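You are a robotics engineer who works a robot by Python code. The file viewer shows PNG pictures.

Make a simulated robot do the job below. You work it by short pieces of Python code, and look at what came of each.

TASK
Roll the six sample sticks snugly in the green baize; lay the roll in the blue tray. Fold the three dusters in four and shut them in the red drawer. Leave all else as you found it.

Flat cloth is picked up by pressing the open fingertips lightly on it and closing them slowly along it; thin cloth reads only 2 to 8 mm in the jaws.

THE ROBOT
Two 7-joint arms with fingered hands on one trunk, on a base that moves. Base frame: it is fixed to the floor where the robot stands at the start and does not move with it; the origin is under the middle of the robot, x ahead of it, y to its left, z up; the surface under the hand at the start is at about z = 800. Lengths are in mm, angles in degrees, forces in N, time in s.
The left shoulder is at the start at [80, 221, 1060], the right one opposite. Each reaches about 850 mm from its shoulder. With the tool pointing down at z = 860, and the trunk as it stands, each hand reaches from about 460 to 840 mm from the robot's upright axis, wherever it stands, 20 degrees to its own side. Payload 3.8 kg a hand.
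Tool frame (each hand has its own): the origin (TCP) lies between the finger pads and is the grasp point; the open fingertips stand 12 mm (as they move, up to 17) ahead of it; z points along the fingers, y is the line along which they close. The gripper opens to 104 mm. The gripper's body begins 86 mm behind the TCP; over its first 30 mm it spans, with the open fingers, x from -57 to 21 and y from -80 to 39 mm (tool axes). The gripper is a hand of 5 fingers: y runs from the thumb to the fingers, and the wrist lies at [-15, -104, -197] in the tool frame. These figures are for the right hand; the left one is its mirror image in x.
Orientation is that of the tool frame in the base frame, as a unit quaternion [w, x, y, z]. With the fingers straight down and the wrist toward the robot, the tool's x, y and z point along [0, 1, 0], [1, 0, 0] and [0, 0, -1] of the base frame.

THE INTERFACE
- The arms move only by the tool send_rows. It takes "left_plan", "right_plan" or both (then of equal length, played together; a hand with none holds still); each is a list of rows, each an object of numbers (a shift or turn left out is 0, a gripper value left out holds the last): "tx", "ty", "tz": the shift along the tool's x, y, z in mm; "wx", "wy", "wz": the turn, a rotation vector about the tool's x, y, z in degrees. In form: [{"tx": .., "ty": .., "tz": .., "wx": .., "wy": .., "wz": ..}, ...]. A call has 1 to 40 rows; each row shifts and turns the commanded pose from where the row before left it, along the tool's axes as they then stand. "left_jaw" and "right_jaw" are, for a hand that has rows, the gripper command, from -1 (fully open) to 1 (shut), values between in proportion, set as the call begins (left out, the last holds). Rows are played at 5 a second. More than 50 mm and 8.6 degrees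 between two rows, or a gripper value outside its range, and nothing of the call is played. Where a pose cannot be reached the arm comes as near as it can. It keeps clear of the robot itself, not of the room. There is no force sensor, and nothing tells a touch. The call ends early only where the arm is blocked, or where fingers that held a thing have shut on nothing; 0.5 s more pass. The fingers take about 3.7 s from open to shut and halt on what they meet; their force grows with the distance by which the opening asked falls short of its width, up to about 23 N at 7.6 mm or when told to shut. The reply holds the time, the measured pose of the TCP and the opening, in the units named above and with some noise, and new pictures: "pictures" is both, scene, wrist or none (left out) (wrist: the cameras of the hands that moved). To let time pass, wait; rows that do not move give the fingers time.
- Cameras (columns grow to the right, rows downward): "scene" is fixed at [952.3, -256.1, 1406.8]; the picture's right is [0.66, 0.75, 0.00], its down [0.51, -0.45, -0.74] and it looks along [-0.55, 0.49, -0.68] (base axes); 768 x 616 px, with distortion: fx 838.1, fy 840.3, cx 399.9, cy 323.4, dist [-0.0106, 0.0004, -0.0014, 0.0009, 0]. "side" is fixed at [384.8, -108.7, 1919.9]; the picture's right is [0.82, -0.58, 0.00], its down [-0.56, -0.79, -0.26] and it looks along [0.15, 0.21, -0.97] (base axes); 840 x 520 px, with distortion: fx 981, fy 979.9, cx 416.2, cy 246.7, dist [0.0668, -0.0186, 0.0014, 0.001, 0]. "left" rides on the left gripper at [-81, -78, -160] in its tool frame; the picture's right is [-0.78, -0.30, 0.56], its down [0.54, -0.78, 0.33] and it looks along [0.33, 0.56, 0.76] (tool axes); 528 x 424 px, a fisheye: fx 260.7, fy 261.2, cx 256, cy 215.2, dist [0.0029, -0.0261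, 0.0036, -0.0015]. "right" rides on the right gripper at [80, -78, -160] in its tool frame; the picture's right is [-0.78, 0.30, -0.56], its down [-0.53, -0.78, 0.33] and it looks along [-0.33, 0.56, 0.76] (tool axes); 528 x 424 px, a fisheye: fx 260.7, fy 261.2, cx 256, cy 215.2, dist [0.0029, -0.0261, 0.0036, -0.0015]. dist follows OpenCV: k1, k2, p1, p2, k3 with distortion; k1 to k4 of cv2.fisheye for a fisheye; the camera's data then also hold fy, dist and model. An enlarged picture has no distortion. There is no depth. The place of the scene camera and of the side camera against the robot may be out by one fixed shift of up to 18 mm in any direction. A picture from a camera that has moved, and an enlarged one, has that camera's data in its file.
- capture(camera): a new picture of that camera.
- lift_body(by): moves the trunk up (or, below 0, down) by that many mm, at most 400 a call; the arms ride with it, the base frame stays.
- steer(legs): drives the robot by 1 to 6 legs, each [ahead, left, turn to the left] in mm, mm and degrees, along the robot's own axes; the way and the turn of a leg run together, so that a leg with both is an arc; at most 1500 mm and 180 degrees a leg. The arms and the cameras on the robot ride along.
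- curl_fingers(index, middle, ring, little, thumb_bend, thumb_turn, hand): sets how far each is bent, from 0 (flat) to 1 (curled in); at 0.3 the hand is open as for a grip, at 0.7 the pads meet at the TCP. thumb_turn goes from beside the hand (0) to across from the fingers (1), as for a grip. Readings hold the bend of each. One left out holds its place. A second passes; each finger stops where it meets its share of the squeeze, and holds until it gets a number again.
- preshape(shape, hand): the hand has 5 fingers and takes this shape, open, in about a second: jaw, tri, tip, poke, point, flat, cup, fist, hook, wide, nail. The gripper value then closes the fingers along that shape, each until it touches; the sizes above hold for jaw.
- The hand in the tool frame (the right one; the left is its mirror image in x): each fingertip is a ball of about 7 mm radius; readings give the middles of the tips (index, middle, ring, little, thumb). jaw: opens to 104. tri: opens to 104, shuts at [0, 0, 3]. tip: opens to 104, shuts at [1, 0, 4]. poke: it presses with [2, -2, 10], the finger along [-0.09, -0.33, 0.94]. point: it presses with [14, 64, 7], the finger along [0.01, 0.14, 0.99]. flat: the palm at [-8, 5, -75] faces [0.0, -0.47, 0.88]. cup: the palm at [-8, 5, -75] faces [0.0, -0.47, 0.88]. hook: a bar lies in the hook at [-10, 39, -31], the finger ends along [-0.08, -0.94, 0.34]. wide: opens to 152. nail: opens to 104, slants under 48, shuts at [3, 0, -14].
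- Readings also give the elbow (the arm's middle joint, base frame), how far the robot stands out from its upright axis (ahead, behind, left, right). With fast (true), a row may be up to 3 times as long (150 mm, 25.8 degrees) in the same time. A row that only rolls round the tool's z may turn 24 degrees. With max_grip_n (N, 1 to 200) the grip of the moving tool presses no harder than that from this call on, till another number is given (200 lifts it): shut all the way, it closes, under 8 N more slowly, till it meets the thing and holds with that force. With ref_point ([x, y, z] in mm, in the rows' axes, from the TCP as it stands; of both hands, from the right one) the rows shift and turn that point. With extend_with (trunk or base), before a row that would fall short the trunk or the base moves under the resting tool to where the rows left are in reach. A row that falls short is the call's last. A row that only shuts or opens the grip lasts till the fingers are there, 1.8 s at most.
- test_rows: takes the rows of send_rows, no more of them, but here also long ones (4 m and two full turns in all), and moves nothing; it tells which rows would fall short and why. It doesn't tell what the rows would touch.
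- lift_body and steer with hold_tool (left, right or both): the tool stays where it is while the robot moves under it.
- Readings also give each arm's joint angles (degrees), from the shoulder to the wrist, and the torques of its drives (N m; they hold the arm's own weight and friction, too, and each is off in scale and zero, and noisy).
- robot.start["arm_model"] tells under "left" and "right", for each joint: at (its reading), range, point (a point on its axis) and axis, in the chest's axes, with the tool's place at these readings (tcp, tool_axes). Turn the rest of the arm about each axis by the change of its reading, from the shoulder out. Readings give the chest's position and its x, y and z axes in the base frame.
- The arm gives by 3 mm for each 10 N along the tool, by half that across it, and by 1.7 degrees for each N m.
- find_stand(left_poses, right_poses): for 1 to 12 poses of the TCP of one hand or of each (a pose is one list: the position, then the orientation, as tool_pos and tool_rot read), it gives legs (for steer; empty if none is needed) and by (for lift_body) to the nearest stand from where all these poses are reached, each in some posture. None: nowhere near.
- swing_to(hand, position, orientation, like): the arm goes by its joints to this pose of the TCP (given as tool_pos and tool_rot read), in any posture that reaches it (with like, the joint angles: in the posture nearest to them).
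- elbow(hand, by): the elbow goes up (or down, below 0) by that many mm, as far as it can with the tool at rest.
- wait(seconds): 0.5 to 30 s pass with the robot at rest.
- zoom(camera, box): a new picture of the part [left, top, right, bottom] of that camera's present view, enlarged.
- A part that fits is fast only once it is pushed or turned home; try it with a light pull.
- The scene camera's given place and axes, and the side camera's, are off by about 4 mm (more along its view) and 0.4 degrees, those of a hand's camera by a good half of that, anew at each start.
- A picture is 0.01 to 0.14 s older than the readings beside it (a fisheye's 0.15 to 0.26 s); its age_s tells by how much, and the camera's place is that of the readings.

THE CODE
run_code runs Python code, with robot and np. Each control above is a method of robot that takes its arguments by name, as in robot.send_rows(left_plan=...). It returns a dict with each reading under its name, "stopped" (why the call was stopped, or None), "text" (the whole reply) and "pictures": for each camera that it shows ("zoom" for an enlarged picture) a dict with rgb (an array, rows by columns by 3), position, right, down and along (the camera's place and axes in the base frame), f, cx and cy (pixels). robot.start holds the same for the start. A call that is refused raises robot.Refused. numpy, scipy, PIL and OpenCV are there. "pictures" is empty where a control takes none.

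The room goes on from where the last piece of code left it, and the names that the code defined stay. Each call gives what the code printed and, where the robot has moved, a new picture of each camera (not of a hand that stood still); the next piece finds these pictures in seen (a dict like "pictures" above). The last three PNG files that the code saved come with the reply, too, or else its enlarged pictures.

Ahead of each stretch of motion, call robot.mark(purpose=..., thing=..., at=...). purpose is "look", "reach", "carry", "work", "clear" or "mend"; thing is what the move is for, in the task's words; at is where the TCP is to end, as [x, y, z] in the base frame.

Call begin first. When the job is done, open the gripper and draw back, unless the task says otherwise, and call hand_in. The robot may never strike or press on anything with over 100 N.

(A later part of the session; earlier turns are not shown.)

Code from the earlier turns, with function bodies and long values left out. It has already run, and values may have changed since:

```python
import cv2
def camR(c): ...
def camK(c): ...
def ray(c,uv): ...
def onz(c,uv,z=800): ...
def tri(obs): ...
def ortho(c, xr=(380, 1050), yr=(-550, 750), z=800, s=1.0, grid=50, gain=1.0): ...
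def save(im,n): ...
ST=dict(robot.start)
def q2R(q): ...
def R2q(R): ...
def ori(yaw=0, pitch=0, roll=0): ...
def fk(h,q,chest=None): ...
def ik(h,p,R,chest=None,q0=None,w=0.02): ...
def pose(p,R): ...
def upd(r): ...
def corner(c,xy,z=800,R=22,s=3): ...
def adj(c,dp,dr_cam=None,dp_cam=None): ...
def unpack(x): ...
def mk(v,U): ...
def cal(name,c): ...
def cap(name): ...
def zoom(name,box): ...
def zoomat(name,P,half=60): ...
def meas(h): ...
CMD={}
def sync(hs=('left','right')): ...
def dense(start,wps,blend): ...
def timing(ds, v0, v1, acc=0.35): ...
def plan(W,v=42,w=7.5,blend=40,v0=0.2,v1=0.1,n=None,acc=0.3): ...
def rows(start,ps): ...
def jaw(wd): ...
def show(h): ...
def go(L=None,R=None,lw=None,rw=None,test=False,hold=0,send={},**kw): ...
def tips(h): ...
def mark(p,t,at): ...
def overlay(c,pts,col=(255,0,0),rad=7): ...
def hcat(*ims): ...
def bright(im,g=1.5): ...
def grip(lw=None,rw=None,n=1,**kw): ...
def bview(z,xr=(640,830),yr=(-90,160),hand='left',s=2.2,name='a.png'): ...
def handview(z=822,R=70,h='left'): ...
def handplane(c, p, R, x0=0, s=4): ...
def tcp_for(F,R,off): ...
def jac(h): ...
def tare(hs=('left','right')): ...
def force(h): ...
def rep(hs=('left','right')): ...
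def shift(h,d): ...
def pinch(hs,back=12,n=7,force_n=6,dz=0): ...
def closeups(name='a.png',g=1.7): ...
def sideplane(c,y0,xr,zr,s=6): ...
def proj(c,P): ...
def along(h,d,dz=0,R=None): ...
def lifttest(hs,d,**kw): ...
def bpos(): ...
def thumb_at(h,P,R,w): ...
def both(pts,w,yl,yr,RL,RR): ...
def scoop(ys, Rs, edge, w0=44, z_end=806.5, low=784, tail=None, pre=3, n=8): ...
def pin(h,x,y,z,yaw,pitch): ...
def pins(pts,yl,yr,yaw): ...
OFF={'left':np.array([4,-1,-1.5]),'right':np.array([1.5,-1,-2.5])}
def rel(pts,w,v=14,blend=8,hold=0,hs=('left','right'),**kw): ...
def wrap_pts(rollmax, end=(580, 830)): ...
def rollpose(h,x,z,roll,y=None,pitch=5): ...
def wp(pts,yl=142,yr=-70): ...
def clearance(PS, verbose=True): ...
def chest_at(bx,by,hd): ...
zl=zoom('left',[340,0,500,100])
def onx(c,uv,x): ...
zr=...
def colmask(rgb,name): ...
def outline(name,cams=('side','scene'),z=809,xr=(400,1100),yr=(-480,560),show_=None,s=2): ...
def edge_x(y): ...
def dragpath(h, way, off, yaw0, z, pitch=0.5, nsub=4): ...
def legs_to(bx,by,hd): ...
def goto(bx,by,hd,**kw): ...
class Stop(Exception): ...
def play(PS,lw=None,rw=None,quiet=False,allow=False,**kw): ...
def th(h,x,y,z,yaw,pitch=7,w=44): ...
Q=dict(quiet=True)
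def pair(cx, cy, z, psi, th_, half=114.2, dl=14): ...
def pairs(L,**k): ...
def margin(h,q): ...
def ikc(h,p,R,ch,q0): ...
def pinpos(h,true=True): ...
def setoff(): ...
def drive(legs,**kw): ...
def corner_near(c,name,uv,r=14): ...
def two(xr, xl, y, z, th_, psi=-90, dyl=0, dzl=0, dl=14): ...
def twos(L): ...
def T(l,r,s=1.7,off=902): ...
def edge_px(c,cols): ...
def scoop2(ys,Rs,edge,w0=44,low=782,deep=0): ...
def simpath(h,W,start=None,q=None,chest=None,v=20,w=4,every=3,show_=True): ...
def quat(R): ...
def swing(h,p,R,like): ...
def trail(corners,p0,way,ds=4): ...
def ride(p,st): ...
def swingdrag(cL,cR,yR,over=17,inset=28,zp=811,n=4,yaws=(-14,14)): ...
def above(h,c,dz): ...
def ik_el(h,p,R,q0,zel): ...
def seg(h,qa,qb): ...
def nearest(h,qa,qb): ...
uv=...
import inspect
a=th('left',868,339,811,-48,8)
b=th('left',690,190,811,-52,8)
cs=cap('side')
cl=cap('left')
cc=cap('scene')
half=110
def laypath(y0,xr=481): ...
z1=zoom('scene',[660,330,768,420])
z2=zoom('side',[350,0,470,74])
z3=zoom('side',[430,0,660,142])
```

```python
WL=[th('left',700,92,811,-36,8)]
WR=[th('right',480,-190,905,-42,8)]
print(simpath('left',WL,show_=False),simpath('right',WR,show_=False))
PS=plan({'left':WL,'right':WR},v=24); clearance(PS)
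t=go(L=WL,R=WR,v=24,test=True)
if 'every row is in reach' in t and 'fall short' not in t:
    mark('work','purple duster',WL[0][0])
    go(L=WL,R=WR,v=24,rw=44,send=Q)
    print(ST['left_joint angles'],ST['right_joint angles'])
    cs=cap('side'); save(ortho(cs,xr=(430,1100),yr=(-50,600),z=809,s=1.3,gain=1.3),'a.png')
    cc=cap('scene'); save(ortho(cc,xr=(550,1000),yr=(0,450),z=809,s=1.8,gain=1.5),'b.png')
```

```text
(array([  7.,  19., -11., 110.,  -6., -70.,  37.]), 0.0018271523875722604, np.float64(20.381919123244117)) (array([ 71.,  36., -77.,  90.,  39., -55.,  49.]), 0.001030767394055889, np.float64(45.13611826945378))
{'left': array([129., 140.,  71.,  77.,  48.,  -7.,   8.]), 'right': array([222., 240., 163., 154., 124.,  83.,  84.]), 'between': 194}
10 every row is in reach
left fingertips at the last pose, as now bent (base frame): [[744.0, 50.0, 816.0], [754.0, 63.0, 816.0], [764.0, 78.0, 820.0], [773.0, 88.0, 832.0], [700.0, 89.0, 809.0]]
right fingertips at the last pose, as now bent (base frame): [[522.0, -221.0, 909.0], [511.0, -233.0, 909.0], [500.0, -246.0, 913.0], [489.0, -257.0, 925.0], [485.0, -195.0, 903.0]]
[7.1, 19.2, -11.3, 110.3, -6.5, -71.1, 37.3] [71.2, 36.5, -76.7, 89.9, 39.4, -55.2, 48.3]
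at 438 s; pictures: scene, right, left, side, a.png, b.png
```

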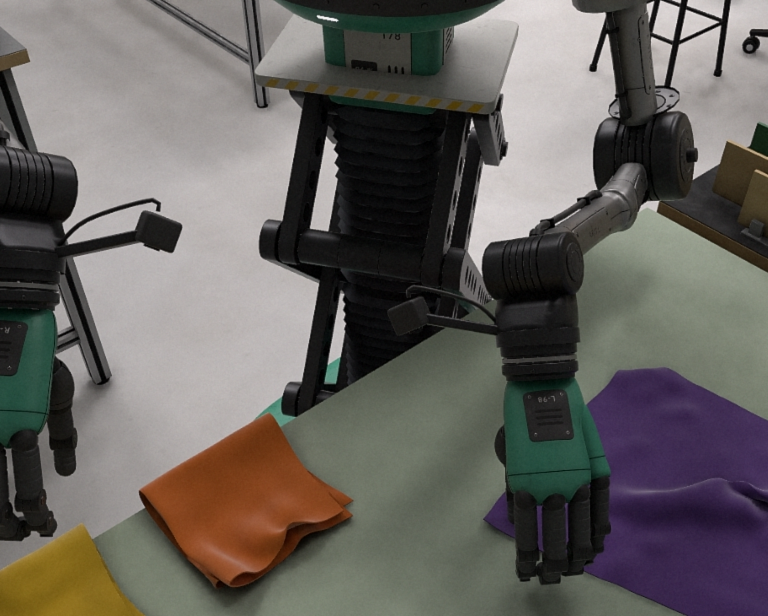

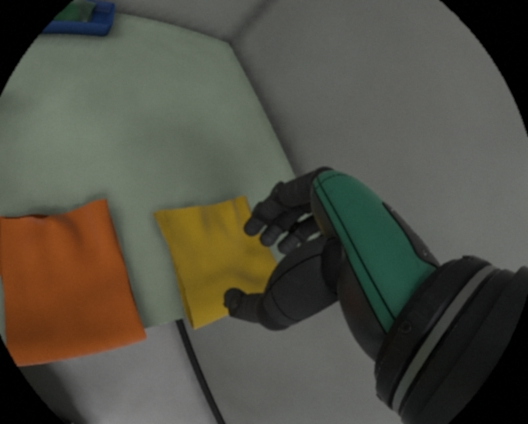

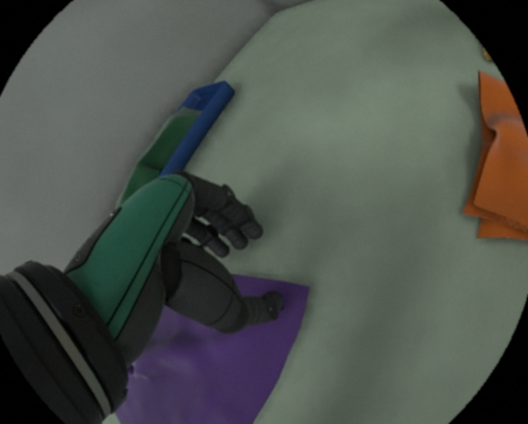

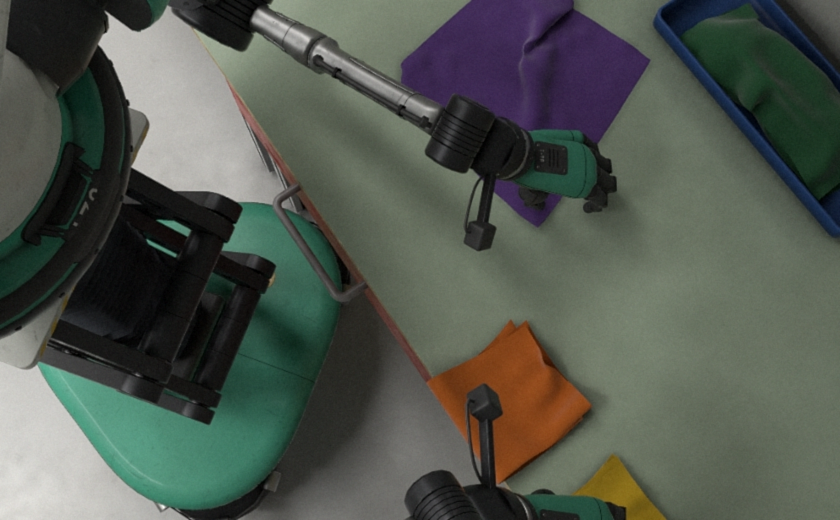

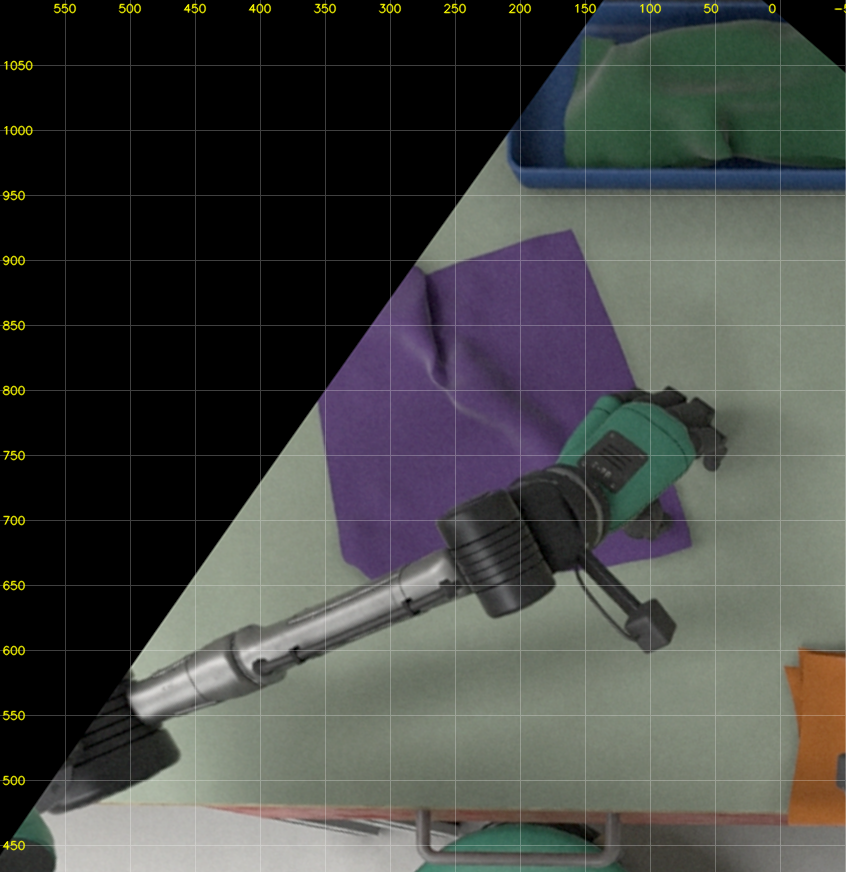

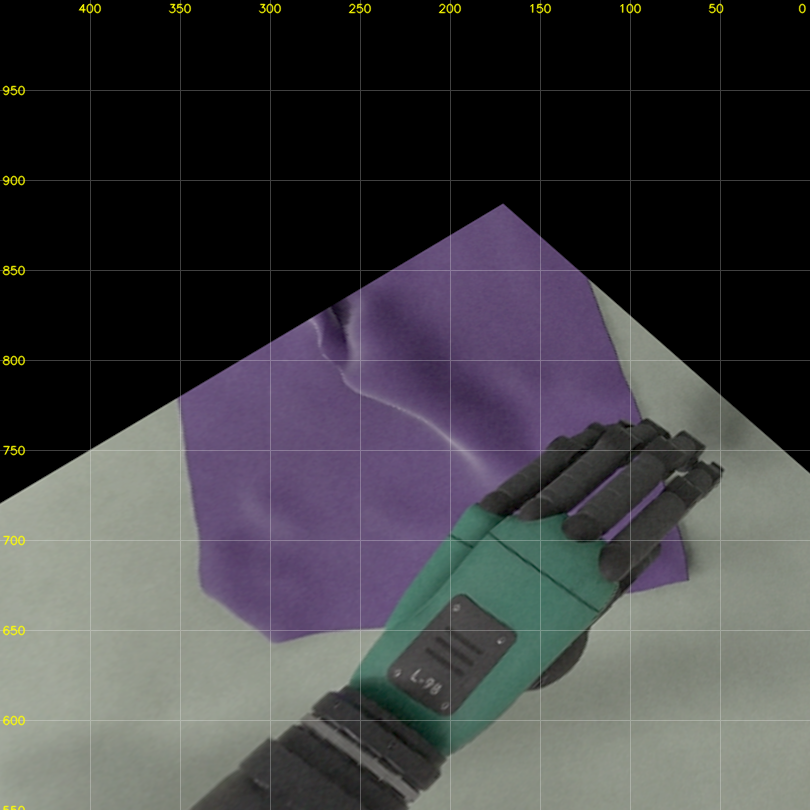

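```python
S=(75,240,0)
WL=[th('left',698,90,845,-38,8),th('left',665,-50,895,-72,10)]
print(simpath('left',WL,show_=False))
PS=plan({'left':WL},v=40); PS['right']=[CMD['right']]*len(PS['left']); clearance(PS)
print('after the drive',ride(WL[-1][0],S),ride(CMD['right'][0],S))
t=go(L=WL,test=True)
if 'fall short' not in t:
    mark('clear','purple duster',WL[-1][0])
    go(L=WL,send=Q)
    mark('reach','purple duster',ride(WL[-1][0],S))
    r=goto(*S); sync()
    print(ST['robot x, y, heading'],ST['left_joint angles'],ST['right_joint angles'],CMD['left'][0],CMD['right'][0])
    cs=cap('side'); save(ortho(cs,xr=(430,1100),yr=(-50,600),z=809,s=1.3,gain=1.3),'a.png')
    cl=cap('left'); save(ortho(cl,xr=(550,1000),yr=(0,450),z=809,s=1.8,gain=1.5),'b.png')
    cr=cap('right'); save(ortho(cr,xr=(550,1000),yr=(0,450),z=809,s=1.8,gain=1.5),'c.png')
```

```text
(array([ 33.,  17., -21.,  94.,  21., -67.,   7.]), 0.0012352675588418992, np.float64(30.71921337331318))
{'left': array([143., 154.,  84.,  91.,  61.,   5.,  22.]), 'right': array([222., 244., 164., 170., 141.,  86., 101.]), 'between': 116}
after the drive [686. 367. 902.] [695. 150. 910.]
8 every row is in reach
left fingertips at the last pose, as now bent (base frame): [[678.0, -110.0, 902.0], [693.0, -105.0, 902.0], [710.0, -99.0, 906.0], [723.0, -95.0, 918.0], [666.0, -54.0, 893.0]]
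base [75.5, 236.3, 1.2] chest [70.9, 237.6, 1206.1] [680.0, 390.0, 360.0, 450.0] [('left', array([681., 379., 902.])), ('right', array([695., 163., 910.]))]
[75.5, 236.3, 1.2] [33.0, 16.7, -21.4, 94.5, 20.5, -67.6, 7.4] [71.2, 36.5, -76.7, 89.9, 39.4, -55.2, 48.2] [681. 379. 902.] [695. 163. 910.]
at 444 s; pictures: scene, right, left, side, a.png, b.png, c.png
```

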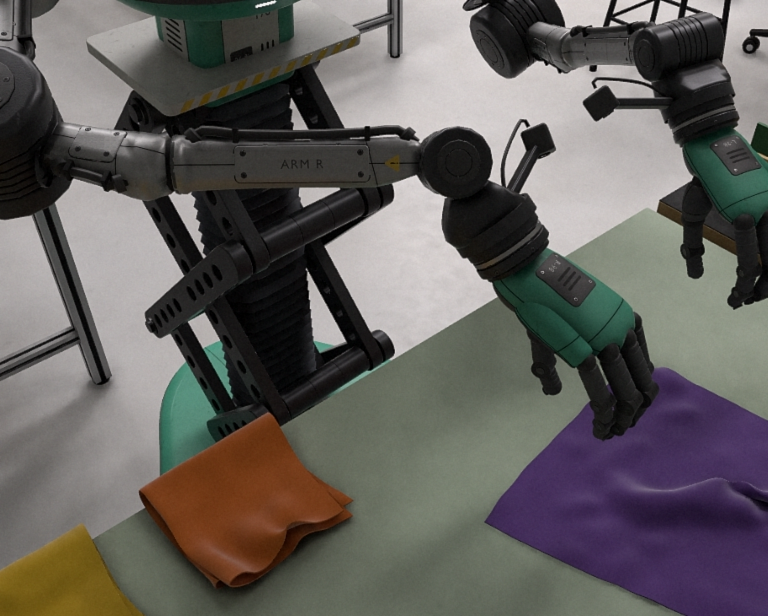

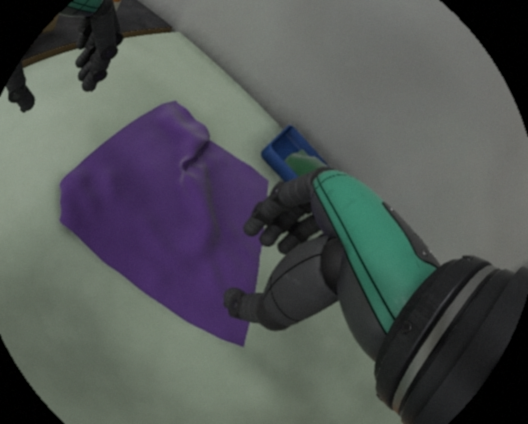

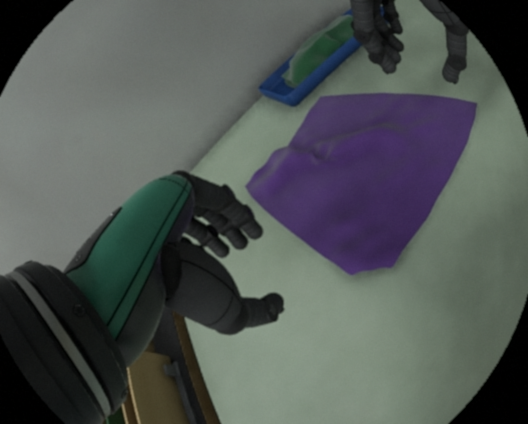

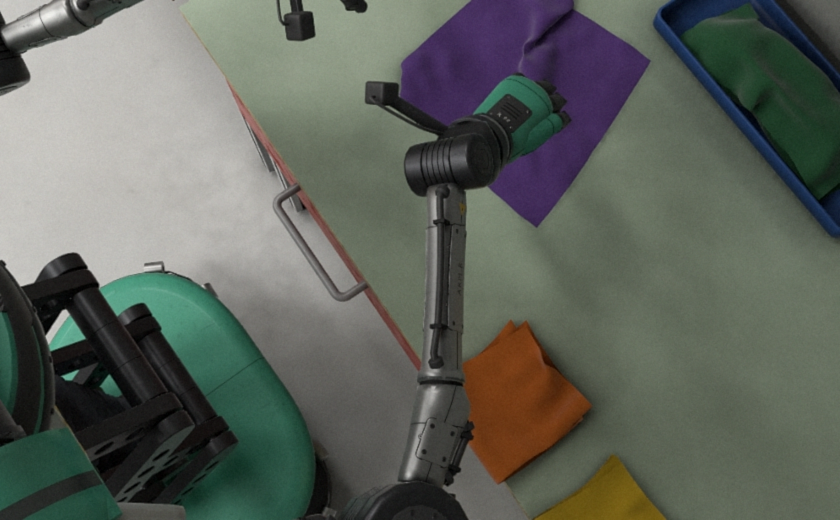

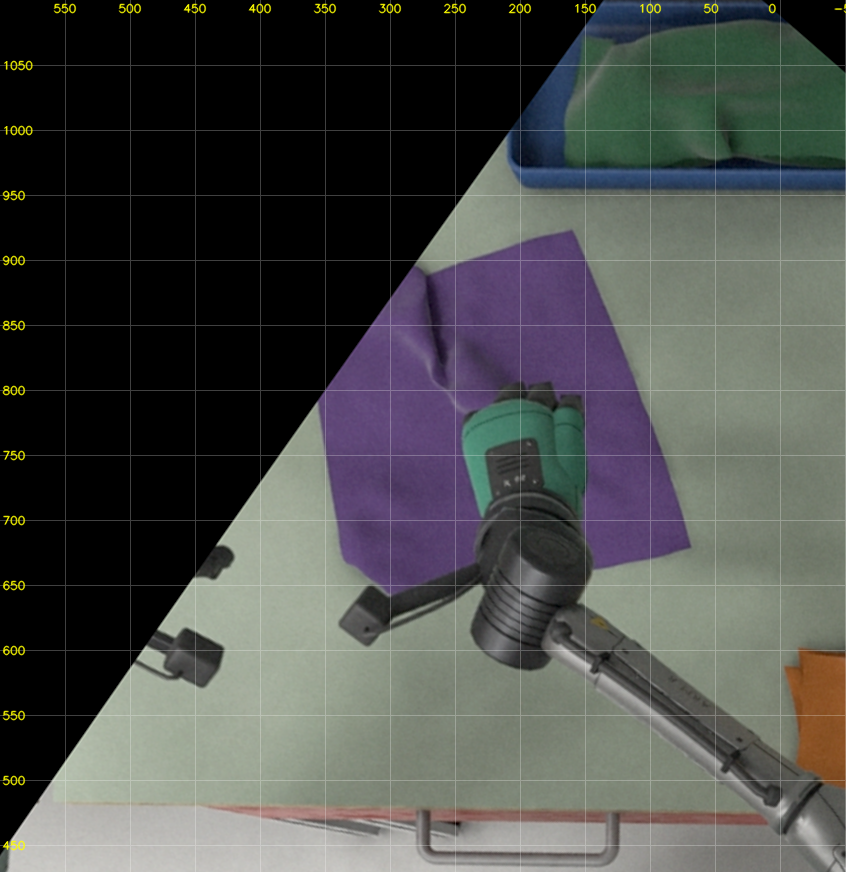

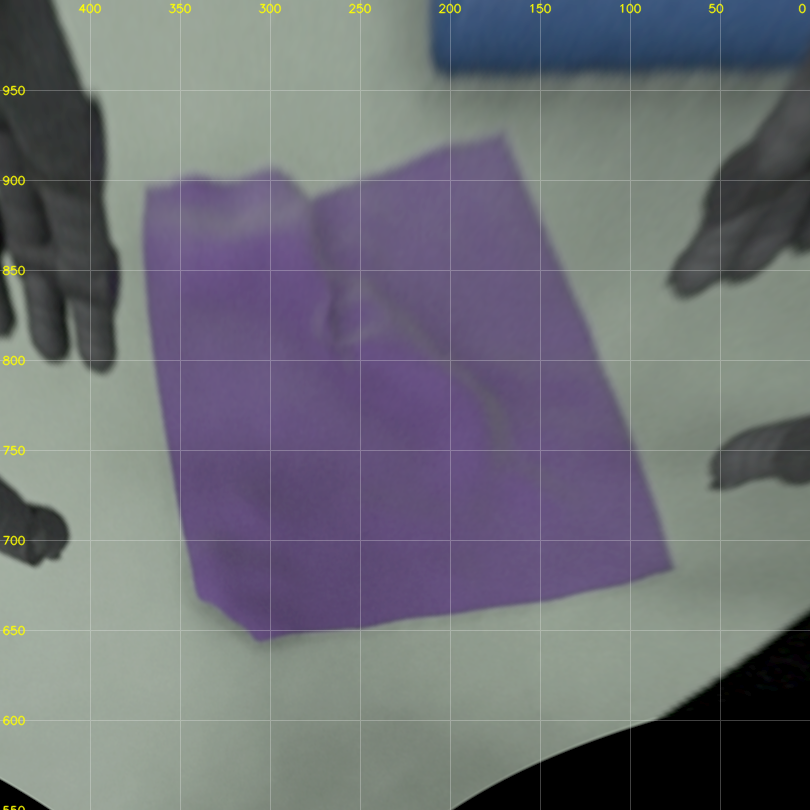

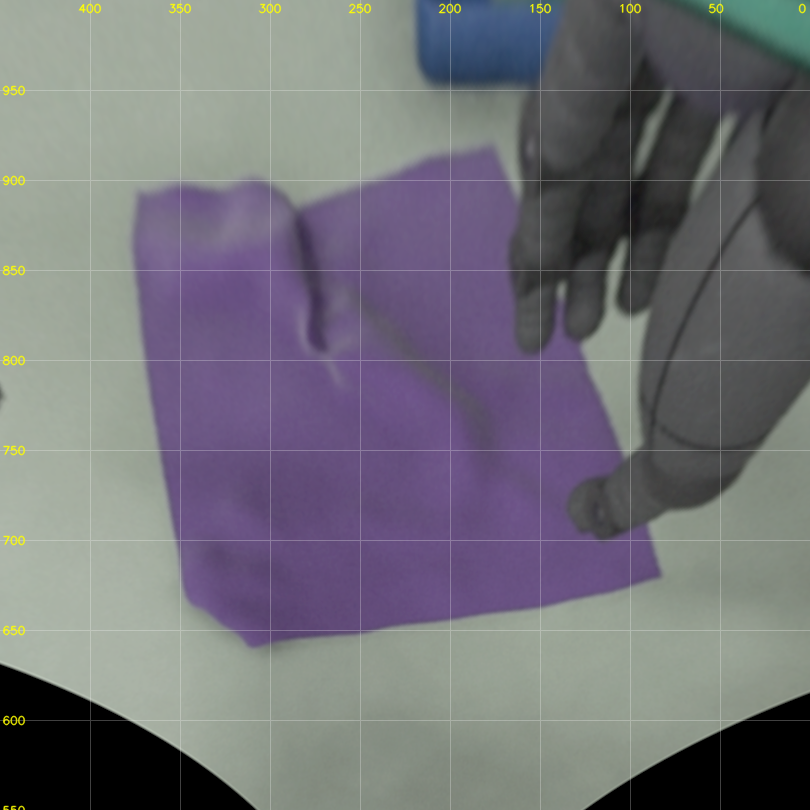

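```python
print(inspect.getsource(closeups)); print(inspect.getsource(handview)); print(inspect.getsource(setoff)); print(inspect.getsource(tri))
ims=[bright(zoomat(n,(665,315,810),half=h)['rgb']) for n,h in(('left',40),('right',40),('side',45))]
save(hcat(ims) if True else None,'a.png')
for h in('left','right'):
    t4=tips(h)[4]; print(h,t4,OFF[h])
zr=zoomat('scene',tips('right')[4],half=40); im=zr['rgb'].copy(); uv=proj(zr,tips('right')[4]-OFF['right']); cv2.drawMarker(im,tuple(int(a) for a in uv),(255,0,0),0,20,1); 
zl=zoomat('scene',tips('left')[4],half=40); im2=zl['rgb'].copy(); uv=proj(zl,tips('left')[4]-OFF['left']); cv2.drawMarker(im2,tuple(int(a) for a in uv),(255,0,0),0,20,1); 
save(hcat([bright(im),bright(im2)]),'b.png')
```

```text
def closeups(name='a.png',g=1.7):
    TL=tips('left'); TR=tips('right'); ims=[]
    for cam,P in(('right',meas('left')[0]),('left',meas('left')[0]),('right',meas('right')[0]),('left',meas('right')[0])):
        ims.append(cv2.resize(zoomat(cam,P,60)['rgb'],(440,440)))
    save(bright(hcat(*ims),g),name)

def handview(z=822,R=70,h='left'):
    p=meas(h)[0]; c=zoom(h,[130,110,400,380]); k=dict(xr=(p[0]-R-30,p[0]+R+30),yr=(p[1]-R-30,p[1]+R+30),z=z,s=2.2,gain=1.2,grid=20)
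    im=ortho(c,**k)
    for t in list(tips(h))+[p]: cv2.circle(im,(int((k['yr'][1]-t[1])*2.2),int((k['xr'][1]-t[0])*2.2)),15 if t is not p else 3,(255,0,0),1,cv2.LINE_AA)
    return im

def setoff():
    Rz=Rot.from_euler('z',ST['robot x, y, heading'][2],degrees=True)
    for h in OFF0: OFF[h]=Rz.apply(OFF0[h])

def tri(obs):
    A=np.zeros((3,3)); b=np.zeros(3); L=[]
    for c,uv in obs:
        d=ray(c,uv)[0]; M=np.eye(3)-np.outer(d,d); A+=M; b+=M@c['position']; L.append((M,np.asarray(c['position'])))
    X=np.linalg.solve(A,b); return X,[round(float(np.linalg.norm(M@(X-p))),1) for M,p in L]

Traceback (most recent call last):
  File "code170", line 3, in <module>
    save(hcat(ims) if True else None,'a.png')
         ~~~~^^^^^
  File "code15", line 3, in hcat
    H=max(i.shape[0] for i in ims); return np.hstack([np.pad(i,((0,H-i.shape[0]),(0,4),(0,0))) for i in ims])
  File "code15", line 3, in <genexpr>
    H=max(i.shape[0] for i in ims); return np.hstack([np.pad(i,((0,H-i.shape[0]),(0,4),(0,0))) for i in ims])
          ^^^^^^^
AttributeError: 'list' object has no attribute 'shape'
at 444 s; pictures: 1068_zoom.png, 1070_zoom.png, 1072_zoom.png
```

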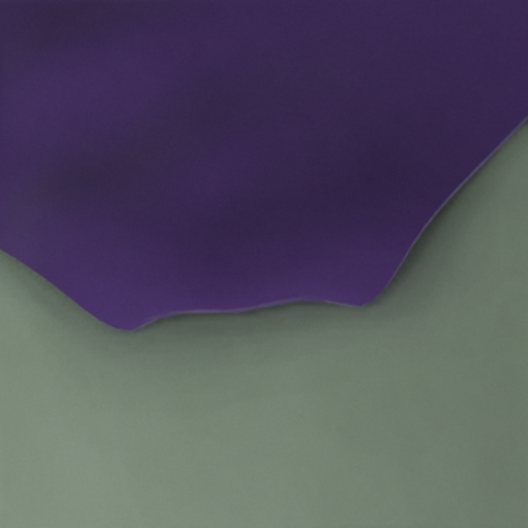

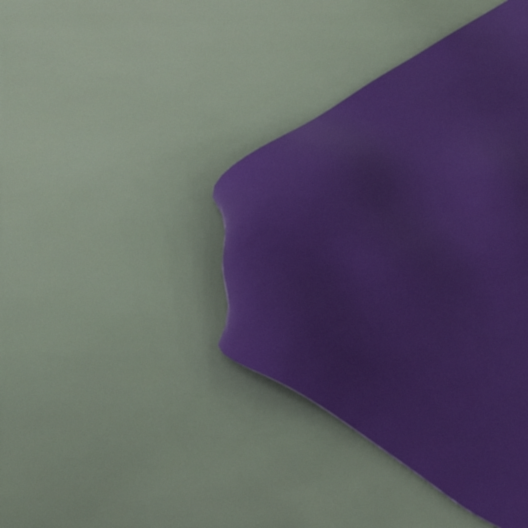

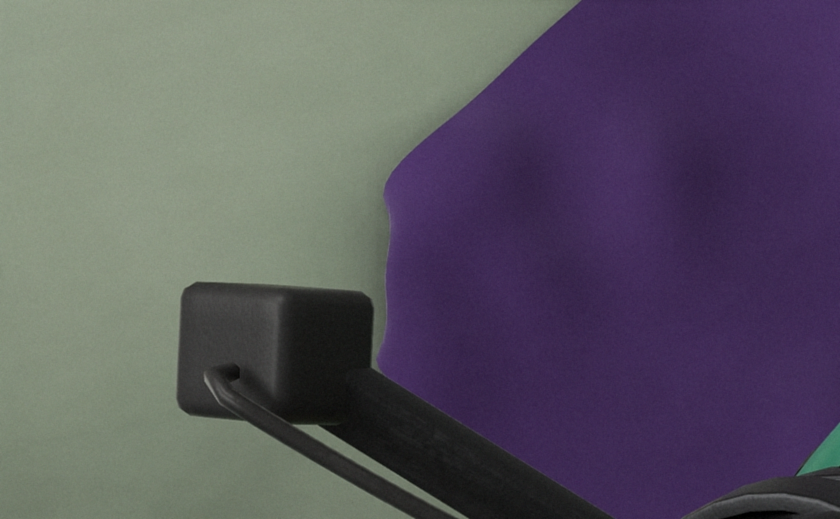

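```python
ims=[]
for h in('right','left'):
    t4=tips(h)[4]; print(h,t4,OFF[h])
    for cam in(('scene','side') if h=='left' else ('scene',)):
        z_=zoomat(cam,t4,half=35); im=bright(z_['rgb']).copy(); uv=proj(z_,t4-OFF[h]); 
        rad=np.linalg.norm(proj(z_,t4+7*np.array(z_['right']))-proj(z_,t4))
        cv2.circle(im,tuple(int(a) for a in uv),int(rad),(255,0,0),1,cv2.LINE_AA); print(cam,uv,rad); ims.append(cv2.resize(im,None,fx=0.7,fy=0.7))
save(hcat(*ims),'b.png')
```

```text
right [667. 156. 903.] [ 2. -1. -2.]
scene [385. 279.] 72.87209535419197
left [653. 387. 894.] [ 4. -1. -2.]
scene [365. 285.] 61.61987611028735
side [401.  44.] 44.50977090424118
at 444 s; pictures: b.png
```

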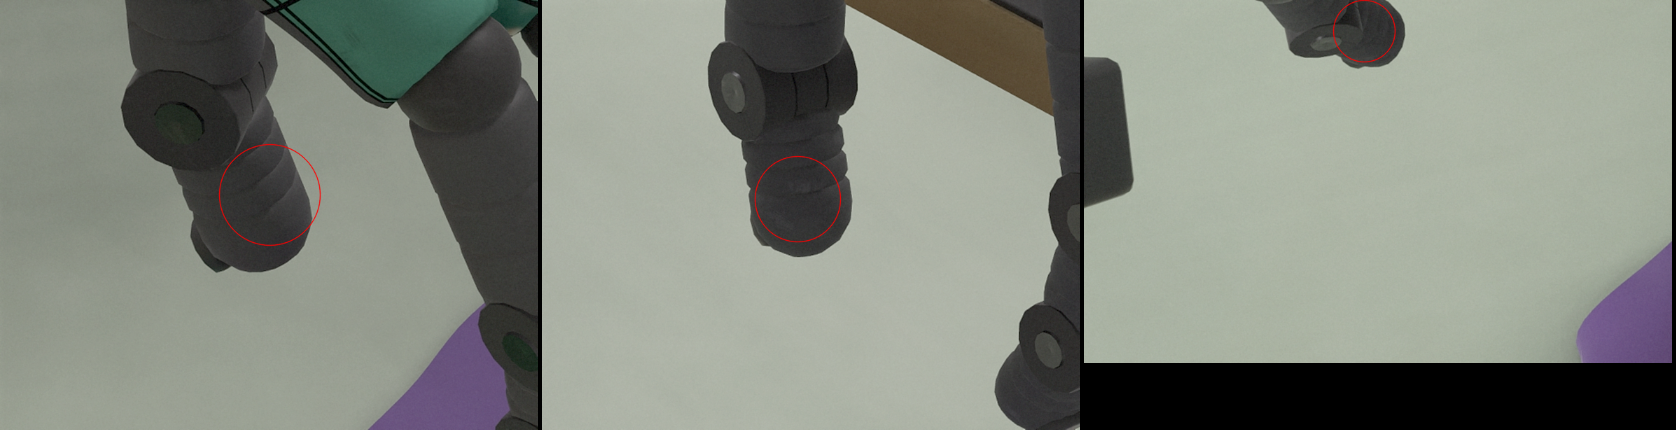

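```python
Lc=[(691,288,811,-21),(590,302,811,-23),(490.5,315.5,811,-24)]
Rc=[(700,104,811,25),(594,118,811,23),(488.5,131.5,811,22)]
WL=[above('left',Lc[0],30),th('left',*Lc[0])]; WR=[above('right',Rc[0],30),th('right',*Rc[0])]
DL=[th('left',*c) for c in Lc[1:]]; DR=[th('right',*c) for c in Rc[1:]]
print(simpath('left',WL+DL,show_=False),simpath('right',WR+DR,show_=False))
clearance(plan({'left':WL+DL,'right':WR+DR}))
t=go(L=WL+DL,R=WR+DR,test=True)
if 'fall short' not in t:
    mark('reach','purple duster',WL[-1][0])
    go(L=WL,R=WR,v=32,blend=25,send=Q)
    mark('work','purple duster',DL[-1][0])
    go(L=DL,R=DR,v=24,send=Q)
    print(tips('left')[4],tips('right')[4],ST['left_joint angles'],ST['right_joint angles'])
    cs=cap('side'); save(ortho(cs,xr=(400,850),yr=(-20,480),z=809,s=1.8,gain=1.3),'a.png')
    save(hcat(*[bright(zoomat(n,(465,345,805),half=h)['rgb']) for n,h in(('left',60),('right',50))]),'b.png')
```

```text
(array([  8.,  20., -30., 116.,  11., -65.,  12.]), 0.0016401788249416523, np.float64(25.989350351719793)) (array([ 48.,  56., -77., 121.,  16., -53.,  60.]), 0.004433391035434452, np.float64(23.25347379117953))
{'left': array([130., 142.,  71.,  76.,  46.,  -7.,   6.]), 'right': array([129., 141.,  70.,  75.,  45.,  -7.,   5.]), 'between': 89}
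11 every row is in reach
left fingertips at the last pose, as now bent (base frame): [[546.0, 286.0, 815.0], [552.0, 301.0, 815.0], [559.0, 317.0, 819.0], [566.0, 330.0, 832.0], [495.0, 316.0, 809.0]]
right fingertips at the last pose, as now bent (base frame): [[542.0, 159.0, 814.0], [548.0, 143.0, 814.0], [555.0, 128.0, 819.0], [560.0, 113.0, 831.0], [490.0, 131.0, 808.0]]
[496. 314. 813.] [491. 131. 812.] [16.0, 30.5, -39.5, 116.8, 14.1, -62.4, 24.7] [49.3, 56.1, -77.9, 121.2, 17.1, -52.5, 60.4]
at 449 s; pictures: scene, right, left, side, a.png, b.png
```

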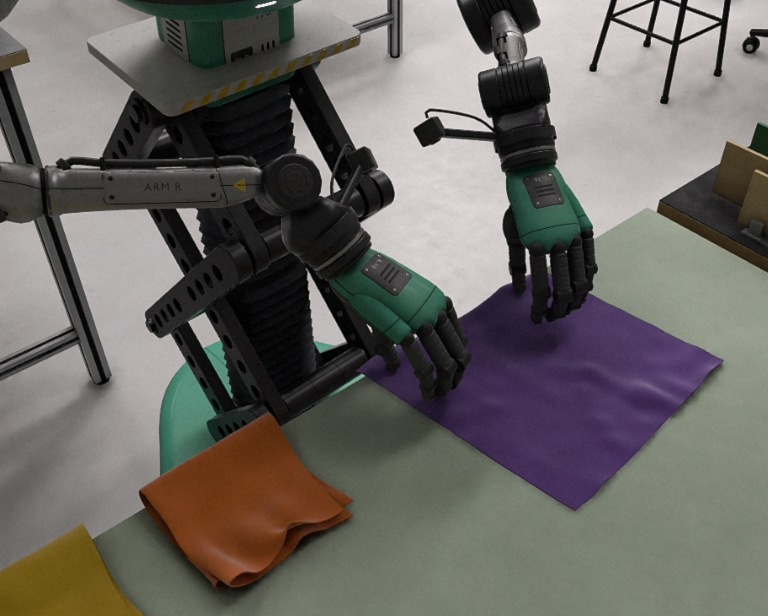

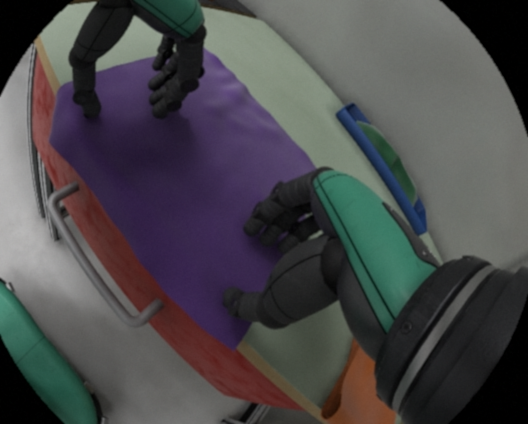

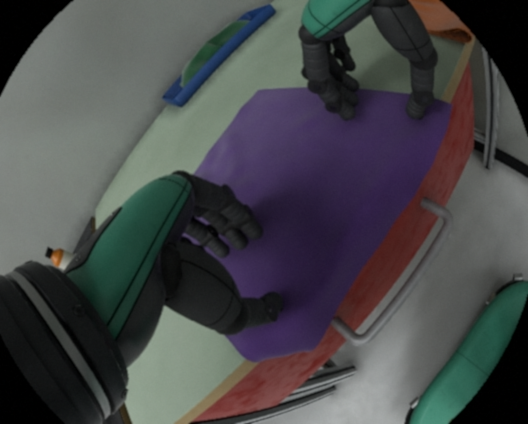

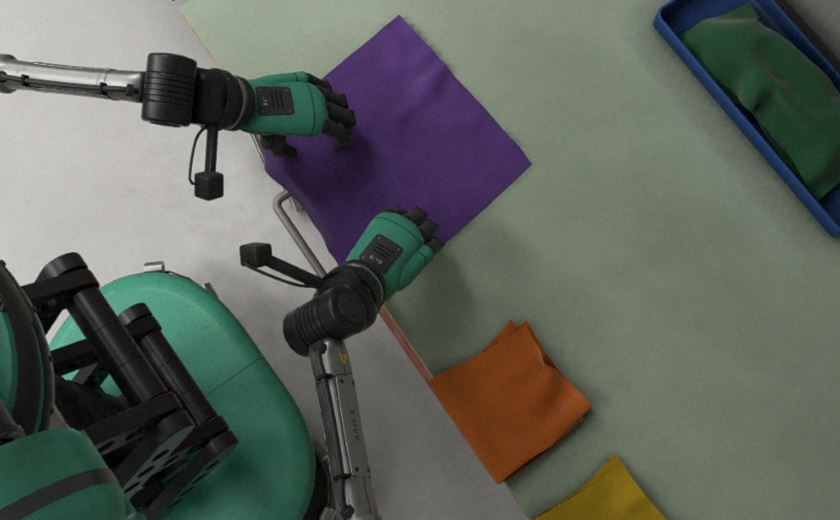

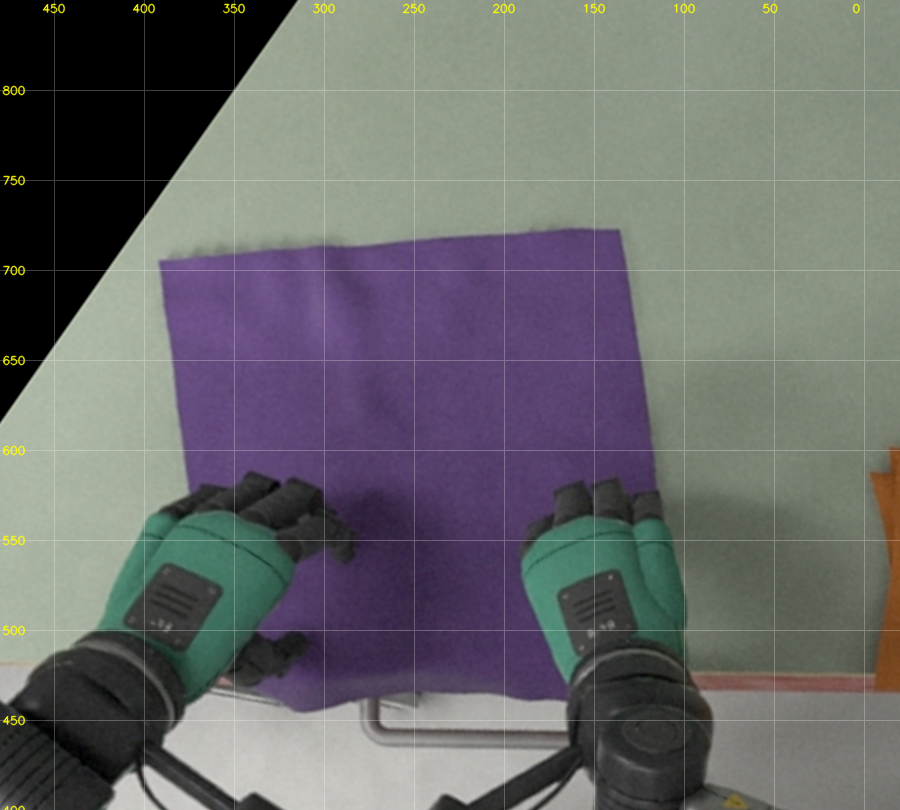

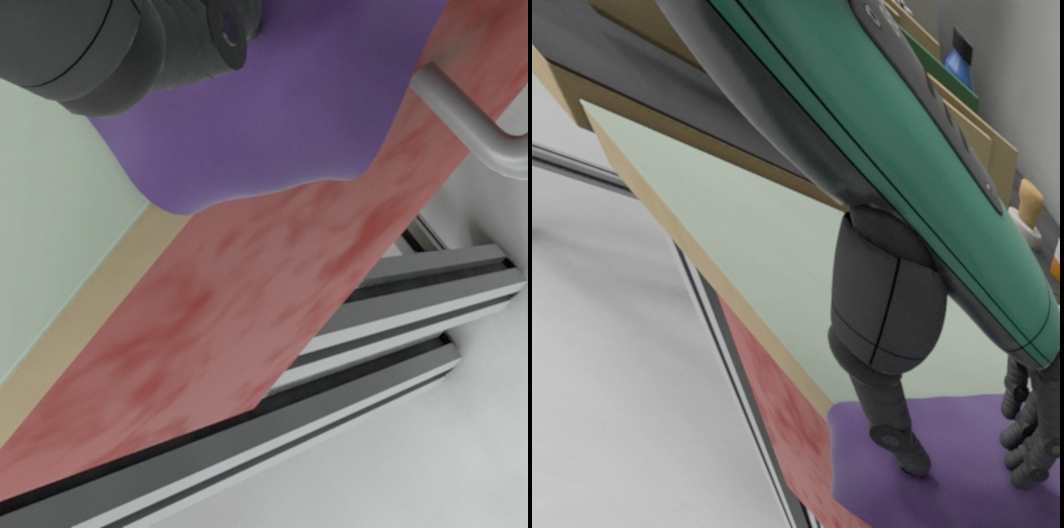

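```python
zl=zoom('left',[215,305,345,395]); zr=zoom('right',[35,65,115,165])
save(bright(zl['rgb']),'a.png'); save(bright(zr['rgb']),'b.png')
print(zl['rgb'].shape,zr['rgb'].shape)
print(tips('left'))
```

```text
(528, 528, 3) (528, 528, 3)
[[546. 284. 818.]
 [553. 300. 819.]
 [561. 316. 823.]
 [567. 329. 834.]
 [496. 314. 813.]]
at 449 s; pictures: a.png, b.png
```

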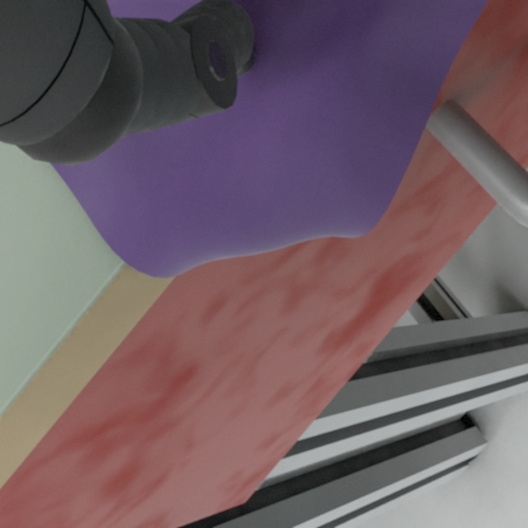

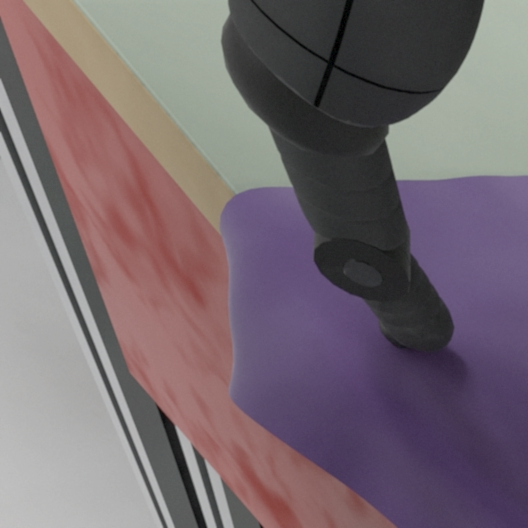

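```python
np.set_printoptions(precision=1,suppress=True)
V1=tri([(zl,(365,236)),(zr,(233,400))]); V2=tri([(zl,(160,277)),(zr,(224,205))]); print(V1,V2)
print('edge left cam',onz(zl,(122,263),804),onz(zl,(2,412),804),'edge right cam',onz(zr,(238,192),804),onz(zr,(80,2),804))
print('left hem',onz(zl,(55,170),810),onz(zl,(110,248),812))
```

```text
(array([458.5, 330.1, 777.6]), [1.4, 1.4]) (array([474. , 357.5, 809.4]), [0.3, 0.3])
edge left cam [484.3 366.4 804. ] [484.1 407.6 804. ] edge right cam [482.  367.9 804. ] [483.  426.2 804. ]
left hem [507.5 366.4 810. ] [484.3 362.4 812. ]
at 449 s; pictures: none, as the robot has not moved
```

```python
a=th('left',484,315.5,811,-24); b=th('left',510,314.5,811,-30)
mark('mend','purple duster',b[0])
go(L=[a],v=8,send=Q); go(L=[b],v=9,send=Q)
print(tips('left')[4])
cs=cap('side'); save(ortho(cs,xr=(400,850),yr=(-20,480),z=809,s=1.8,gain=1.3),'a.png')
zl=zoom('left',[215,305,345,423]); zr=zoom('right',[25,55,125,165]); save(hcat(bright(zl['rgb']),bright(zr['rgb'])),'b.png')
```

```text
[513.  313.3 812.4]
at 452 s; pictures: scene, left, side, a.png, b.png
```

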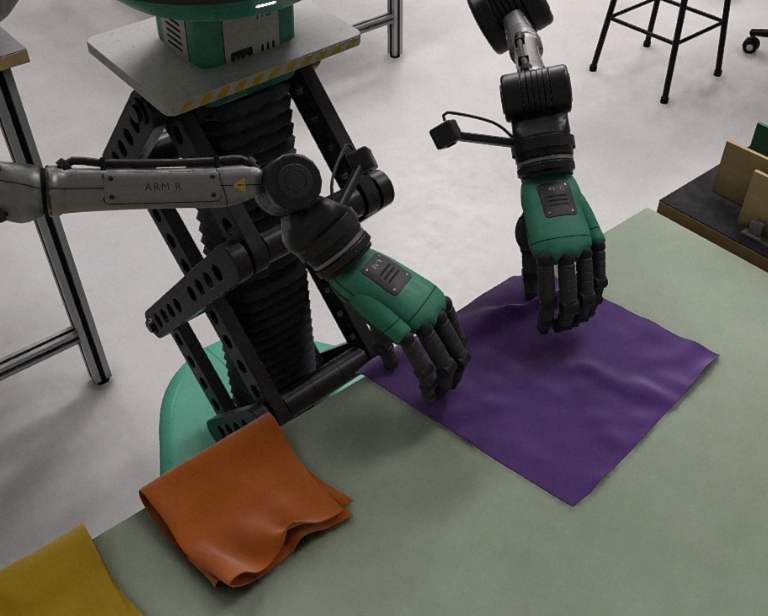

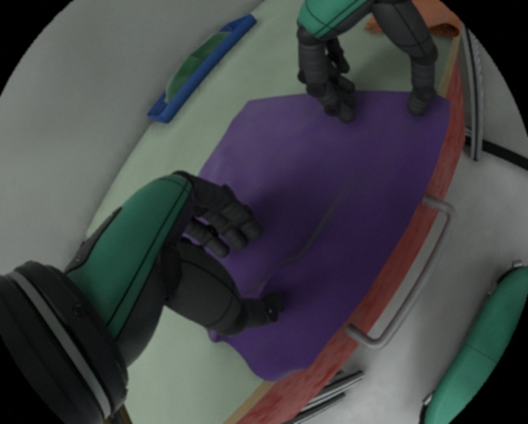

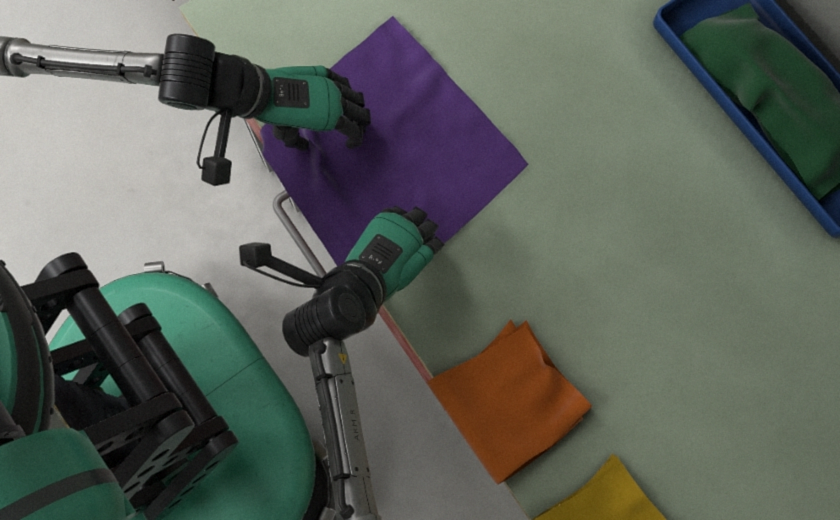

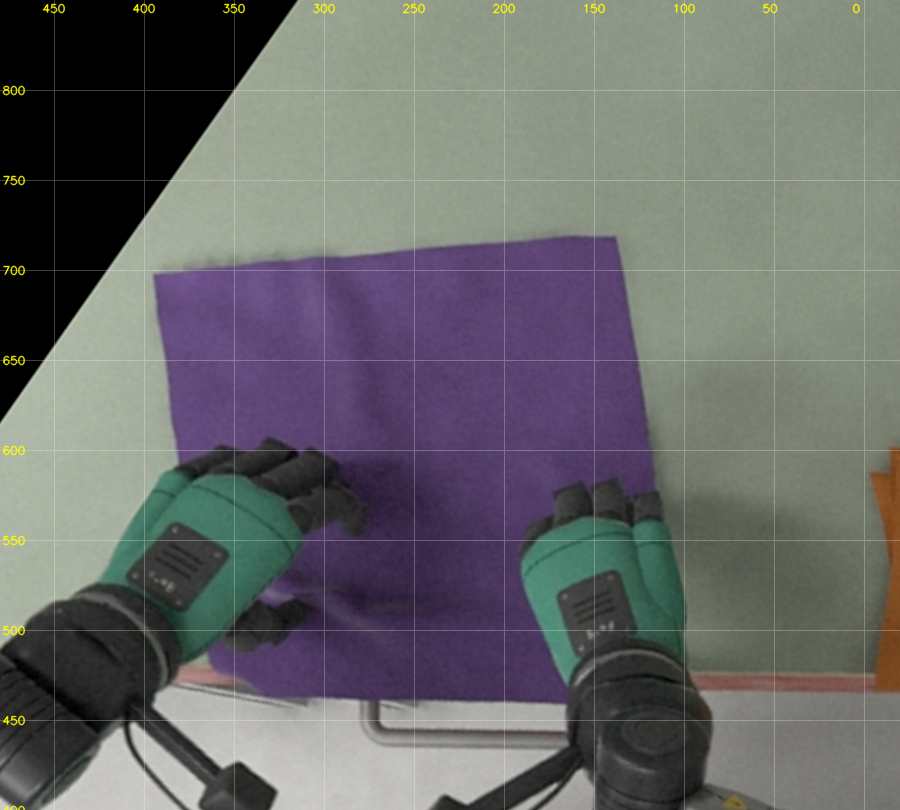

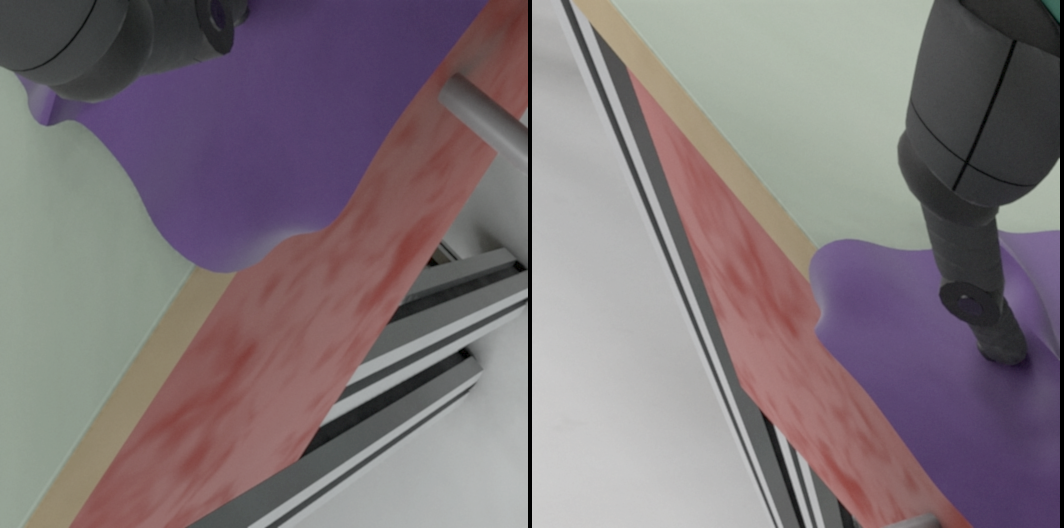

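```python
b=th('left',527,313,811,-34)
mark('mend','purple duster',b[0])
go(L=[b],v=9,send=Q)
print(tips('left')[4])
cs=cap('side'); save(ortho(cs,xr=(400,850),yr=(-20,480),z=809,s=1.8,gain=1.3),'a.png')
zl=zoom('left',[215,305,345,423]); zr=zoom('right',[25,55,125,165]); save(hcat(bright(zl['rgb']),bright(zr['rgb'])),'b.png')
```

```text
[531.9 310.9 812.2]
at 453 s; pictures: scene, left, side, a.png, b.png
```

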